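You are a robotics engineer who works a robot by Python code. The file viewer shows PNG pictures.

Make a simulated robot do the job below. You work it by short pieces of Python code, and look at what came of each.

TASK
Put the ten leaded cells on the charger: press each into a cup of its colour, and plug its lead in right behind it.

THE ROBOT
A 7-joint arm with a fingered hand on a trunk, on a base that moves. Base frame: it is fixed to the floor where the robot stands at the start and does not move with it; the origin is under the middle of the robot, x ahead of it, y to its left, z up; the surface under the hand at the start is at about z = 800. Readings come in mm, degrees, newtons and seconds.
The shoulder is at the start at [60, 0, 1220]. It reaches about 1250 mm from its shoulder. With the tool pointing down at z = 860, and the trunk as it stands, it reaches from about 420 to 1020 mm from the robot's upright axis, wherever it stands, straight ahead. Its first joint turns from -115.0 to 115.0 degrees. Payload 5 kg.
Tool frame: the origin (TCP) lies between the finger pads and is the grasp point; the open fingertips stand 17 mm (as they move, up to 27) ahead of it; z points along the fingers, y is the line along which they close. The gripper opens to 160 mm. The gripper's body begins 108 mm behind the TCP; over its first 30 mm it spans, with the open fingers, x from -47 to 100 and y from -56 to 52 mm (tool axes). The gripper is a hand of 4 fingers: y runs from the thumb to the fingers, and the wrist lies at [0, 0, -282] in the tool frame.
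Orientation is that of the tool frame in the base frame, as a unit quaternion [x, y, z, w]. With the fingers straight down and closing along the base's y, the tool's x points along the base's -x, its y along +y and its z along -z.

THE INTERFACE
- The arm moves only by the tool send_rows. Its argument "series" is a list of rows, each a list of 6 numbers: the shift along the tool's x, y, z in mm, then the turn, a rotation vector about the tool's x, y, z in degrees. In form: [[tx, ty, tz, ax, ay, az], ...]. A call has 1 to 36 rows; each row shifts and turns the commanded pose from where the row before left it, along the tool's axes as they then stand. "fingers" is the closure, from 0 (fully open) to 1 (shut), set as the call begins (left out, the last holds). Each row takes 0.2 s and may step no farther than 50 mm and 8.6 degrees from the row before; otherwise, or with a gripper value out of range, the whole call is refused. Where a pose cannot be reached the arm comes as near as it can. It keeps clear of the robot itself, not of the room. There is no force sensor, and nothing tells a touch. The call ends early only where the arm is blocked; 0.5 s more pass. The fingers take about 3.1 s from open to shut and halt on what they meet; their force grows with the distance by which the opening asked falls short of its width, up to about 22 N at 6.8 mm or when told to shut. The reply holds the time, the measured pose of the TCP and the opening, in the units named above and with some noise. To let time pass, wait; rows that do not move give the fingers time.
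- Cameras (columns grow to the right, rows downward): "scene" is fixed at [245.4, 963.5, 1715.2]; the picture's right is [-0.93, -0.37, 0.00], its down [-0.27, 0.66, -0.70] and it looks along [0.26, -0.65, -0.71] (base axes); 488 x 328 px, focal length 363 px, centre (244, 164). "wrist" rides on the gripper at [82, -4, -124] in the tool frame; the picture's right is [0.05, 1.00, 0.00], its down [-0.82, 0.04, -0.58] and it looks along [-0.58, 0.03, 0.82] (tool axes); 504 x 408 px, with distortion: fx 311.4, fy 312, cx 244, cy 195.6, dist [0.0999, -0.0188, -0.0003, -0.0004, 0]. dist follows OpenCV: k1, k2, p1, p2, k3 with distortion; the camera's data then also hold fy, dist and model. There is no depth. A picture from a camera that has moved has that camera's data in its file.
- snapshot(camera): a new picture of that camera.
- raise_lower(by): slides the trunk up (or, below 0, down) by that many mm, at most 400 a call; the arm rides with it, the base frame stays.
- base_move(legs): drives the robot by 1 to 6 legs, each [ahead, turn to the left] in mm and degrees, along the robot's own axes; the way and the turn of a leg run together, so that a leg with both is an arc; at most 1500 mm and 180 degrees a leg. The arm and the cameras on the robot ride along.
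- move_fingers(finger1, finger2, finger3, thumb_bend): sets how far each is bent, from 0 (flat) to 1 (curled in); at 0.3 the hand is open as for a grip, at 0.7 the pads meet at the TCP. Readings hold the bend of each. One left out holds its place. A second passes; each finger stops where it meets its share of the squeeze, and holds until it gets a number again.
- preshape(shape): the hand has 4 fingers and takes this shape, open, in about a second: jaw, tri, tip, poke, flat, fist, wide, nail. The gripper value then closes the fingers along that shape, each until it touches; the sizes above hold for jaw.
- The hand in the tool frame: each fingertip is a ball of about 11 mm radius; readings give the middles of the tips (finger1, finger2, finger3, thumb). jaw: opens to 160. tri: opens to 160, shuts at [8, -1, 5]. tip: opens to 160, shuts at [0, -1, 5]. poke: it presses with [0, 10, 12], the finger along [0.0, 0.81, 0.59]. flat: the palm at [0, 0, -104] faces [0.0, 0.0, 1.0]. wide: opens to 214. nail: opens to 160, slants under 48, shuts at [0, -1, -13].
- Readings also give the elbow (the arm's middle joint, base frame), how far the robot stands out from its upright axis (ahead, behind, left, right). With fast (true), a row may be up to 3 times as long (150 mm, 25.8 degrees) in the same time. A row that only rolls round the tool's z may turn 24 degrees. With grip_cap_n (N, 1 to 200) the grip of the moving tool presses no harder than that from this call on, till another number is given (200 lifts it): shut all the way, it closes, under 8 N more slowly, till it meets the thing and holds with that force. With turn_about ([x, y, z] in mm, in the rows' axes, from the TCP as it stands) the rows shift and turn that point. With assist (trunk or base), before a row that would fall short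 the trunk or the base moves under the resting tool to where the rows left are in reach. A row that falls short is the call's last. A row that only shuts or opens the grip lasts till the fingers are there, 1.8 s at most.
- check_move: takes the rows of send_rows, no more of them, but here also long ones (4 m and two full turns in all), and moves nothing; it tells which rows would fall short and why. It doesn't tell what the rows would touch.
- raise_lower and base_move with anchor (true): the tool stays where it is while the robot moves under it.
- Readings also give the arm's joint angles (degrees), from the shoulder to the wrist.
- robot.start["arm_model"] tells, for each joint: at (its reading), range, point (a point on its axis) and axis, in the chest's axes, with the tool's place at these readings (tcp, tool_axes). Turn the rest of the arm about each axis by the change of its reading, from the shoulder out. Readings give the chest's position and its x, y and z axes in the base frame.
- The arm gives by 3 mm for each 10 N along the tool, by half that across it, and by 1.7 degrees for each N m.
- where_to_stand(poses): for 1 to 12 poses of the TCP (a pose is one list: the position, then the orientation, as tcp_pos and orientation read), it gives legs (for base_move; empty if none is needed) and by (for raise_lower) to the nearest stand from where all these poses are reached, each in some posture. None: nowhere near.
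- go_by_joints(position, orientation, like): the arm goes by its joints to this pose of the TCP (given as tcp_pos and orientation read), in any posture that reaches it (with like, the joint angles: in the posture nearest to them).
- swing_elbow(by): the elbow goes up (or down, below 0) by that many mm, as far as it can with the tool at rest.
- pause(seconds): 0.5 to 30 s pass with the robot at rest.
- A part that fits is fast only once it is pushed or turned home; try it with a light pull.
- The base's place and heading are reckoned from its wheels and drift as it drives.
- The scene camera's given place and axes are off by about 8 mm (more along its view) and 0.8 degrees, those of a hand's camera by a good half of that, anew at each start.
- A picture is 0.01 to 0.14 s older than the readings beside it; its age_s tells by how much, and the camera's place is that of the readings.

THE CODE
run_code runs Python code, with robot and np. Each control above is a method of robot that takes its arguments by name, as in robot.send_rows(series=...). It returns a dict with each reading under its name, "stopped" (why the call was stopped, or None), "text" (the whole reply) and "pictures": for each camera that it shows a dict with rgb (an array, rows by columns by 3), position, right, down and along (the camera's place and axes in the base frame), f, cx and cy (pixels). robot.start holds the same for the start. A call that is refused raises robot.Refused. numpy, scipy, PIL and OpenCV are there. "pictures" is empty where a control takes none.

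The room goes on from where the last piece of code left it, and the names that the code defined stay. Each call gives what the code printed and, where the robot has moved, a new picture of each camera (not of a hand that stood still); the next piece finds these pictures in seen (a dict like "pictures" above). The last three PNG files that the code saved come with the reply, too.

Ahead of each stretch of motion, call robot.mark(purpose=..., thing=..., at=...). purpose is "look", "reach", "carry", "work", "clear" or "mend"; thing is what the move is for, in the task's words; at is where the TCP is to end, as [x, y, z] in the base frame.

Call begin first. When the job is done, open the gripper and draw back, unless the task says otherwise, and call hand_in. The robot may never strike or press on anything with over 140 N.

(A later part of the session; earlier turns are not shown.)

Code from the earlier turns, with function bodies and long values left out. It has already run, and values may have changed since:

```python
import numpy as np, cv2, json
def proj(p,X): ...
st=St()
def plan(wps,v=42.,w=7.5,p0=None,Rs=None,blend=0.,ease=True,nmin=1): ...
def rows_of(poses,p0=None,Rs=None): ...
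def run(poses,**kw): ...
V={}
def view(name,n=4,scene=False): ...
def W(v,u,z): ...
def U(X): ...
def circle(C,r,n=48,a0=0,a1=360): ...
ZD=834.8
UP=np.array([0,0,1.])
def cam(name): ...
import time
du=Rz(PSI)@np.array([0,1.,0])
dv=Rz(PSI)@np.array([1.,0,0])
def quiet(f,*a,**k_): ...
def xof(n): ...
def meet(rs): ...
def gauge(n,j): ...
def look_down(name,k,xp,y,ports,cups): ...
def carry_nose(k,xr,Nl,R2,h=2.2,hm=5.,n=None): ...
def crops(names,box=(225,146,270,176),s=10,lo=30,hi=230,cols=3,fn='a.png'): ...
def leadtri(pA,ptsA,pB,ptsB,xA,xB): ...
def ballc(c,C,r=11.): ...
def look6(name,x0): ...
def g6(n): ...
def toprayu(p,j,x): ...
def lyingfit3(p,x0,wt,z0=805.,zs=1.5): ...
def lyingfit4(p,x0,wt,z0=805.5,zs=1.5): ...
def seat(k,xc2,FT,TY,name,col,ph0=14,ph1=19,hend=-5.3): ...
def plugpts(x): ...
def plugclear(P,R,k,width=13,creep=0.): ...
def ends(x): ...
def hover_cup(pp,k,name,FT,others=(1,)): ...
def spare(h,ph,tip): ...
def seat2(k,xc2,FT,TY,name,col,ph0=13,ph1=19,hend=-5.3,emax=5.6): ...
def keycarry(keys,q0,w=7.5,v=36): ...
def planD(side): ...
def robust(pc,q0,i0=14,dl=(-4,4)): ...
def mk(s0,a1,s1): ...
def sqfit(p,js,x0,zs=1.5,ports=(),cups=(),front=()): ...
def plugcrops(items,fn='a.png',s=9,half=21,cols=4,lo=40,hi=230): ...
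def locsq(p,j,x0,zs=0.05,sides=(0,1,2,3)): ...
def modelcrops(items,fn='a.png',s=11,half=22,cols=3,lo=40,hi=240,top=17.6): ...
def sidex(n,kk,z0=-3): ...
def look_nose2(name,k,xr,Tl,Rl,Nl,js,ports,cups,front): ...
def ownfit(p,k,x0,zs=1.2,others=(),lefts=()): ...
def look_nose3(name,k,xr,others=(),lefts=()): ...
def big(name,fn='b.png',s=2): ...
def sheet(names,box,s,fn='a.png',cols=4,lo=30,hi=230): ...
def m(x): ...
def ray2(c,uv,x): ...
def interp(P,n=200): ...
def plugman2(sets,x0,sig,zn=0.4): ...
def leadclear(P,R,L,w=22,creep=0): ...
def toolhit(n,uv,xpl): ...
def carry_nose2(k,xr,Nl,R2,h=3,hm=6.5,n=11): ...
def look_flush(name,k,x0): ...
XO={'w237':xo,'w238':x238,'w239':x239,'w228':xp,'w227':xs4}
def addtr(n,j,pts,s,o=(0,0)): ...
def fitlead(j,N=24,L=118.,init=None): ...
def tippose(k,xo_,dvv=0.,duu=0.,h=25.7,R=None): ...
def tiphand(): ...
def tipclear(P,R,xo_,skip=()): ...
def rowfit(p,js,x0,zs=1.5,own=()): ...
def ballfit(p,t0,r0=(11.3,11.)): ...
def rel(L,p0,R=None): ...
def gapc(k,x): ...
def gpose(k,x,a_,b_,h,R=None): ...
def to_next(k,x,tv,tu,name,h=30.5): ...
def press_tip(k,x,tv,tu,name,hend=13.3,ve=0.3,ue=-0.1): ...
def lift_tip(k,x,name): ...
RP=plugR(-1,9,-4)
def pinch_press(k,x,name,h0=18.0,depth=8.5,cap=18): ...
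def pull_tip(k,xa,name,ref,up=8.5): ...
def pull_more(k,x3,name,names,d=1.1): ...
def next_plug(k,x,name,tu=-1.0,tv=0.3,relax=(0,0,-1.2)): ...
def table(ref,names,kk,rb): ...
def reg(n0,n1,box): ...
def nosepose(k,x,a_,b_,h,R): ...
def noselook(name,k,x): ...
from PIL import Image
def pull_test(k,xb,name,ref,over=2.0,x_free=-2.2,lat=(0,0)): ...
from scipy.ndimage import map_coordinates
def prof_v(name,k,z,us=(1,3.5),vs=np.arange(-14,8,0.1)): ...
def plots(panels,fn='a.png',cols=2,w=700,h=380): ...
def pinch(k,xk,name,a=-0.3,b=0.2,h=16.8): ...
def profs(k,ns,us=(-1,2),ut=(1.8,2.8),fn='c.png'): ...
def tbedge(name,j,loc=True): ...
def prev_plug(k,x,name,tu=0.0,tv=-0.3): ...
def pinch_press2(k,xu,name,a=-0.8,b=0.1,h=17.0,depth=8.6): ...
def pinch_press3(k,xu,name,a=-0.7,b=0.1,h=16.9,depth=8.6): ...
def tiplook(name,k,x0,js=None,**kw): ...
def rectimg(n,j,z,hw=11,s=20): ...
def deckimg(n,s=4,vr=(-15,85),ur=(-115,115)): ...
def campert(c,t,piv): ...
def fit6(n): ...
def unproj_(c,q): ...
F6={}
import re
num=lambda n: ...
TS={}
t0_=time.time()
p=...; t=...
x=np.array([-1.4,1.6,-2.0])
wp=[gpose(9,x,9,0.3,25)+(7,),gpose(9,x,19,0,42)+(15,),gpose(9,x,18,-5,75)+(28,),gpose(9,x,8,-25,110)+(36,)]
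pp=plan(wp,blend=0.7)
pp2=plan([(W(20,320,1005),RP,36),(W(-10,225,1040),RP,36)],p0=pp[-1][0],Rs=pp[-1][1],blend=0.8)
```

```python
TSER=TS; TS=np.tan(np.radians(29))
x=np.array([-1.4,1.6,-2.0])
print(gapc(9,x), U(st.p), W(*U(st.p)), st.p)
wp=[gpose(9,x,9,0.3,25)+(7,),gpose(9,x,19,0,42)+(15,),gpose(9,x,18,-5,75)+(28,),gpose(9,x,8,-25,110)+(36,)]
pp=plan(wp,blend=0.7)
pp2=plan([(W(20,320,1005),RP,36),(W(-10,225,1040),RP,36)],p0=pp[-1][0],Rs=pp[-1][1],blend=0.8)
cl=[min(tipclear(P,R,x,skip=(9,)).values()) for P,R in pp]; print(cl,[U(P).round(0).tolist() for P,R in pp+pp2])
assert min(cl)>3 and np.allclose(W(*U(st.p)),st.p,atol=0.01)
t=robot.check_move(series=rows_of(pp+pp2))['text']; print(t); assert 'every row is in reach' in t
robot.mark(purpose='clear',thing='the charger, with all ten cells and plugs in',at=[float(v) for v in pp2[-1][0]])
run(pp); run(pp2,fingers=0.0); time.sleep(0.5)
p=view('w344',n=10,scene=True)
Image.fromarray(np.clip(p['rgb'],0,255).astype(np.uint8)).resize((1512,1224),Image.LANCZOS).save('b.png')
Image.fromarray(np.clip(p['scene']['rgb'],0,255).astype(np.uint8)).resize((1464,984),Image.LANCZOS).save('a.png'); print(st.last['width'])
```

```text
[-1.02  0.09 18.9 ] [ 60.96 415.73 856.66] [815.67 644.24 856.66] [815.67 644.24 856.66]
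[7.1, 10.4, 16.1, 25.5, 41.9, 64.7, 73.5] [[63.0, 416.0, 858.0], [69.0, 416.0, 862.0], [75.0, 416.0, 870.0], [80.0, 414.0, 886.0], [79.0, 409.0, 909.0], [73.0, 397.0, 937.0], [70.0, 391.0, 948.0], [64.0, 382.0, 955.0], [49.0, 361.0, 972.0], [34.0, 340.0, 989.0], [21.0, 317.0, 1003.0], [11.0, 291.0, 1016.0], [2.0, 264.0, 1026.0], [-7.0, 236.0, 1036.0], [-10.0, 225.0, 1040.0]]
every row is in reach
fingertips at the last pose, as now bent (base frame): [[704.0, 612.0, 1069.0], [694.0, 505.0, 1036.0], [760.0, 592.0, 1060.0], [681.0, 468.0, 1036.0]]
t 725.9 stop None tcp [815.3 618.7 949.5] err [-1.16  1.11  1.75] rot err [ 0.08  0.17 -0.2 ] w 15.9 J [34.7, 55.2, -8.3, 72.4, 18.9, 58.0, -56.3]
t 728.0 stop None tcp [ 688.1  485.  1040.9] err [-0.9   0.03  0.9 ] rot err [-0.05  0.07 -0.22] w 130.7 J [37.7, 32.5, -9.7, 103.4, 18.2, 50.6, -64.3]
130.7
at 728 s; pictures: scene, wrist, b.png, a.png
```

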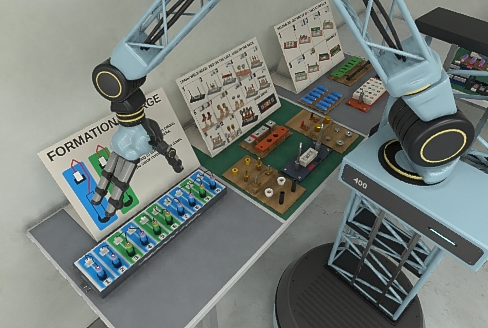

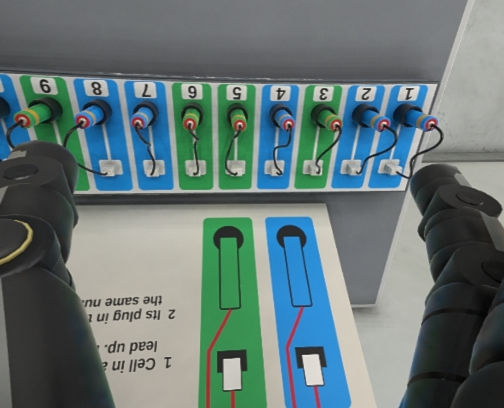

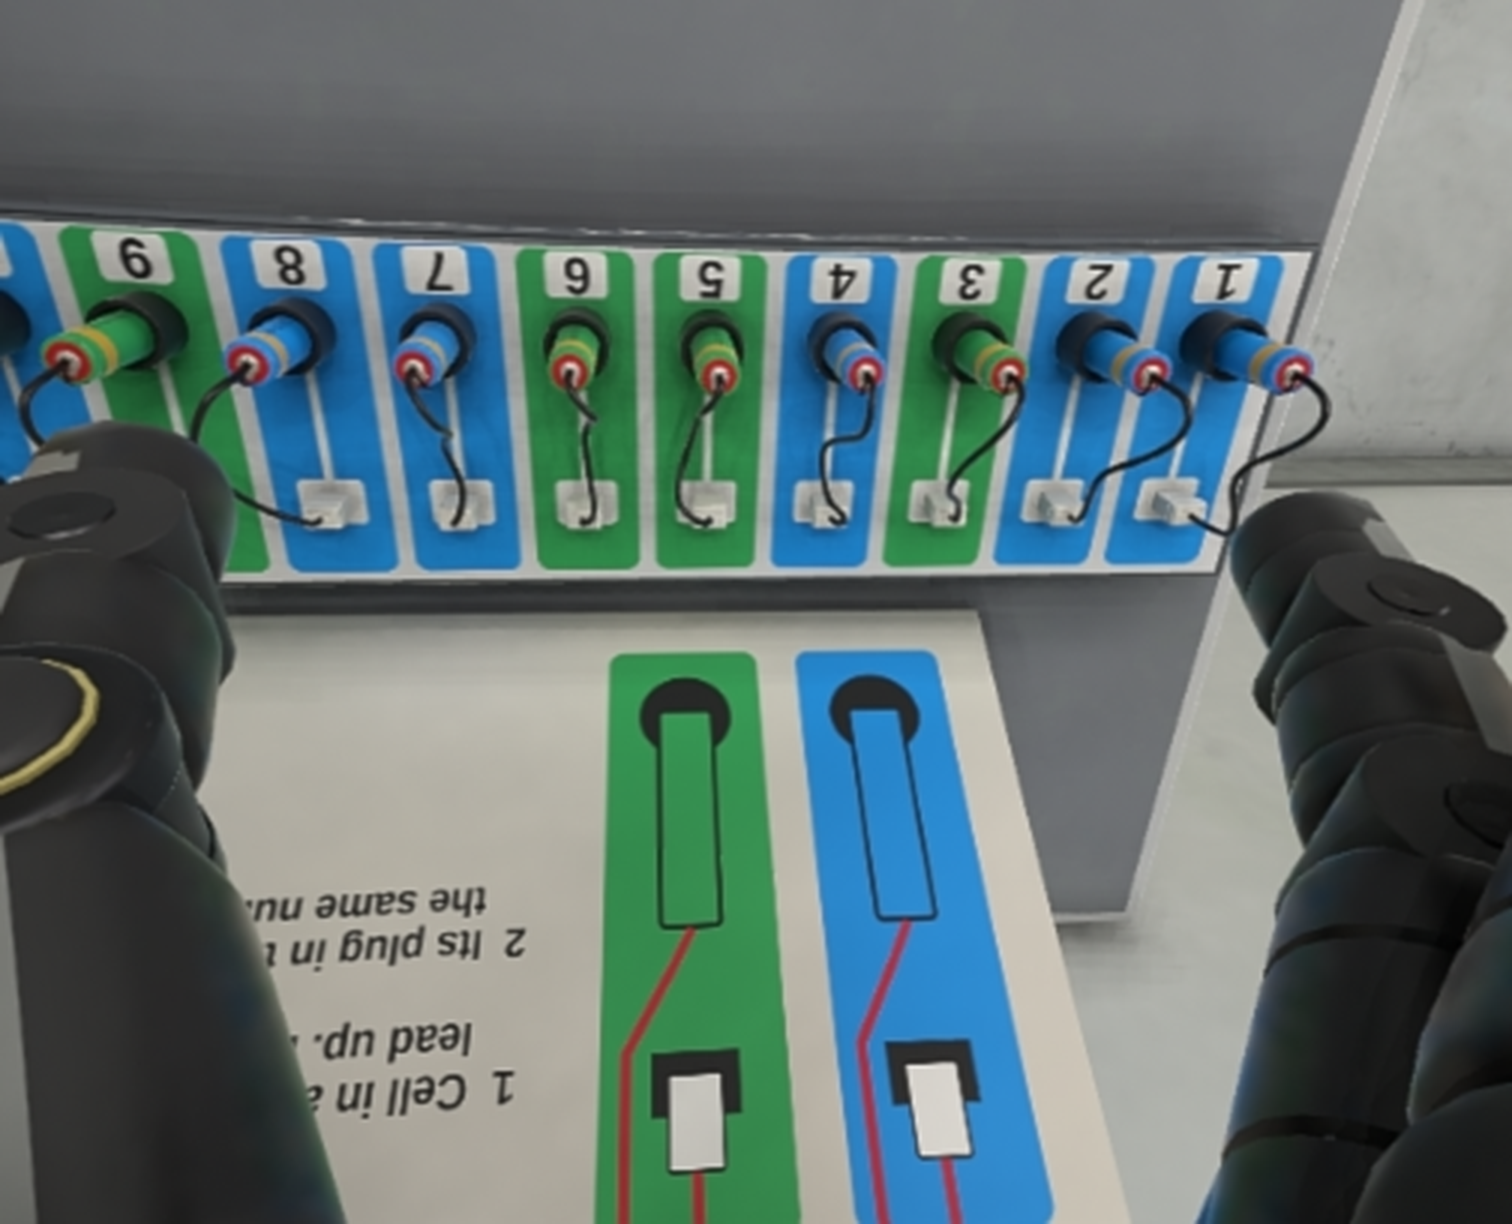

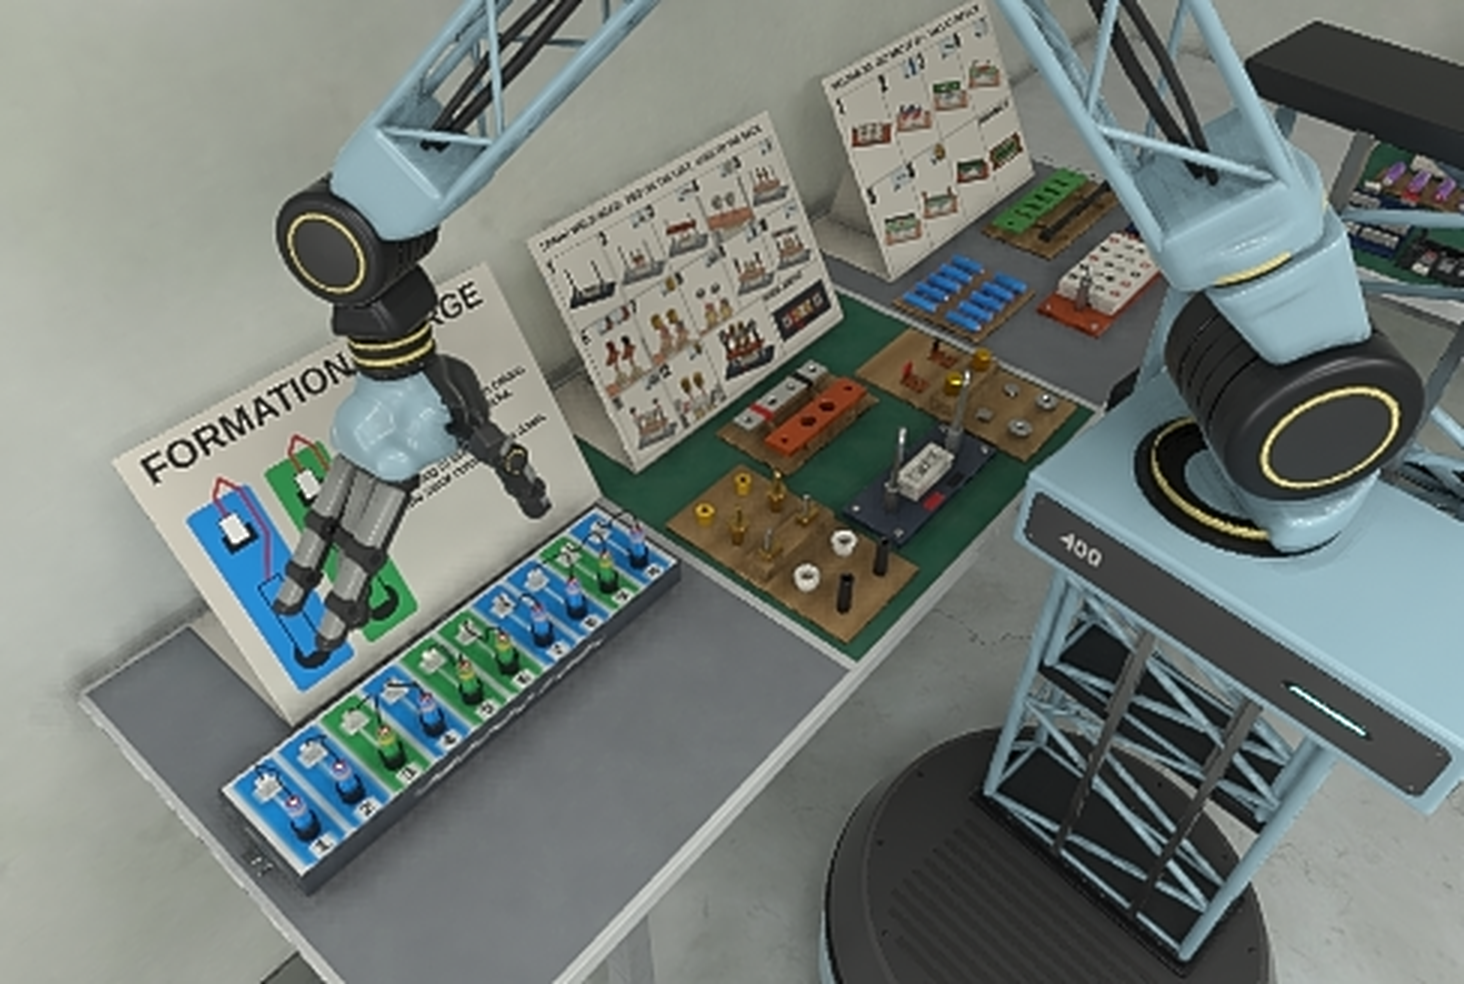

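```python
p=view('w345',n=10,scene=True)
xo,cu=rowfit(p,[2,3,4,5,6,7,8,9],np.array([-1.5,2,-2.0]),zs=4,own=tuple(range(10))); XO['w345']=xo
modelcrops([('w345',j,xo,True) for j in range(2,10)],s=14,half=14,cols=4)
s0=np.asarray(robot.start['pictures']['scene']['rgb'],float); s1=np.asarray(p['scene']['rgb'],float)
im=np.hstack([s0,s1]); Image.fromarray(np.clip(im,0,255).astype(np.uint8)).resize((1952,656),Image.LANCZOS).save('b.png')
```

```text
fit [-0.66  3.55 -2.78] sd [0.12 0.08 0.28] rms 0.33 n 158 / 160
at 728 s; pictures: a.png, b.png
```

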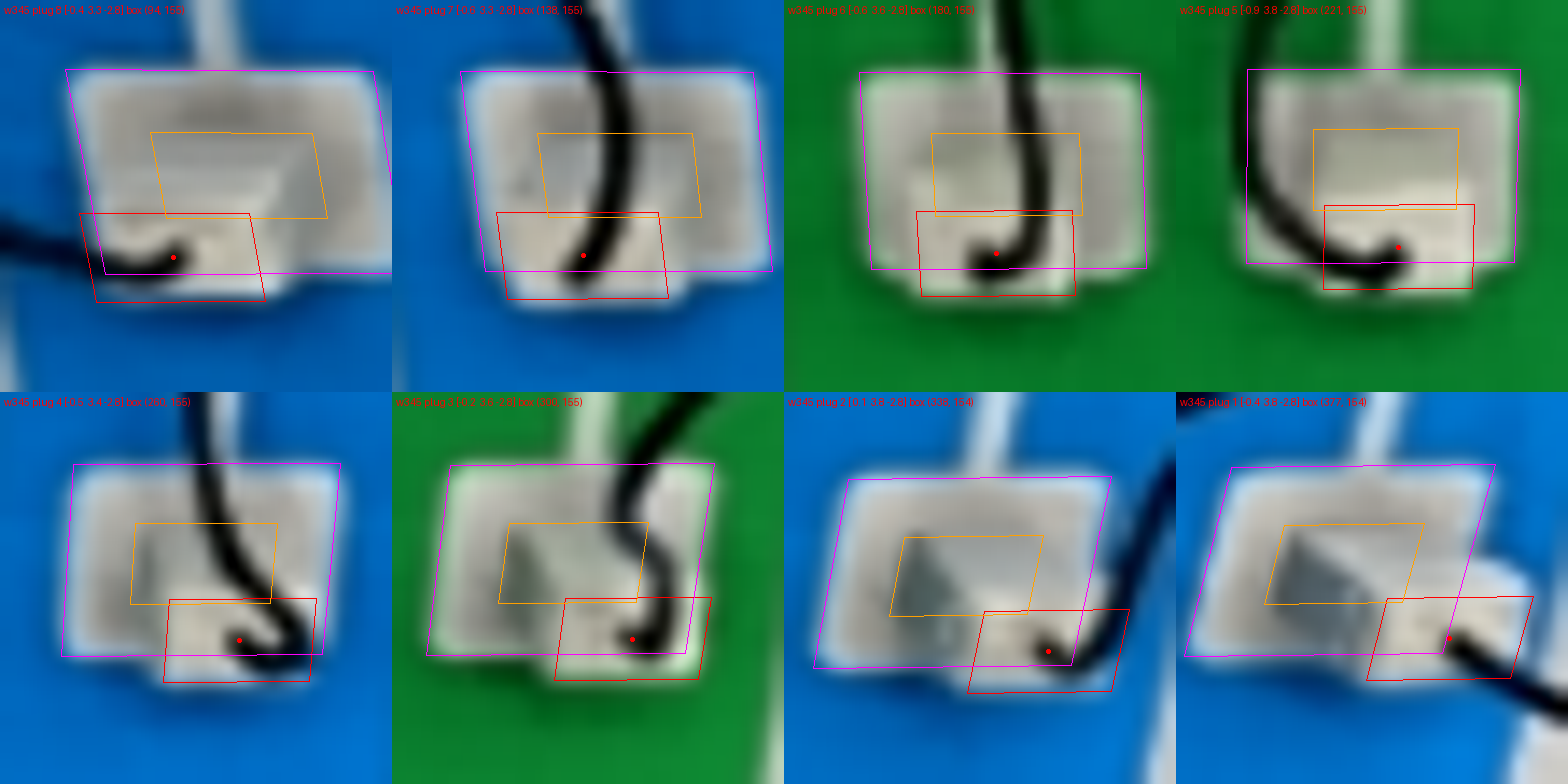

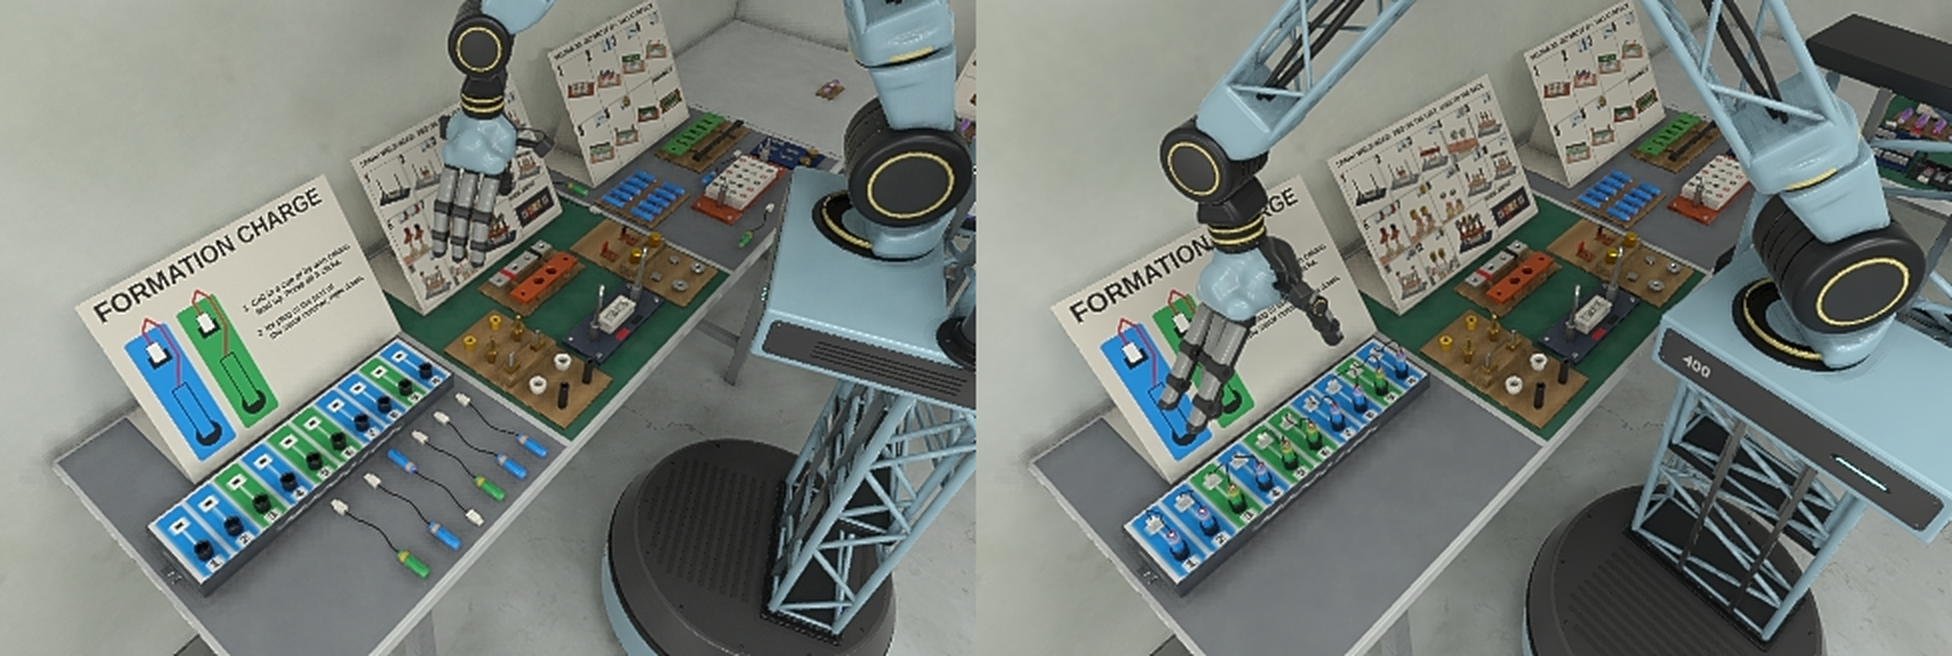

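Request:
hand_in()

```text
Handed in.
```

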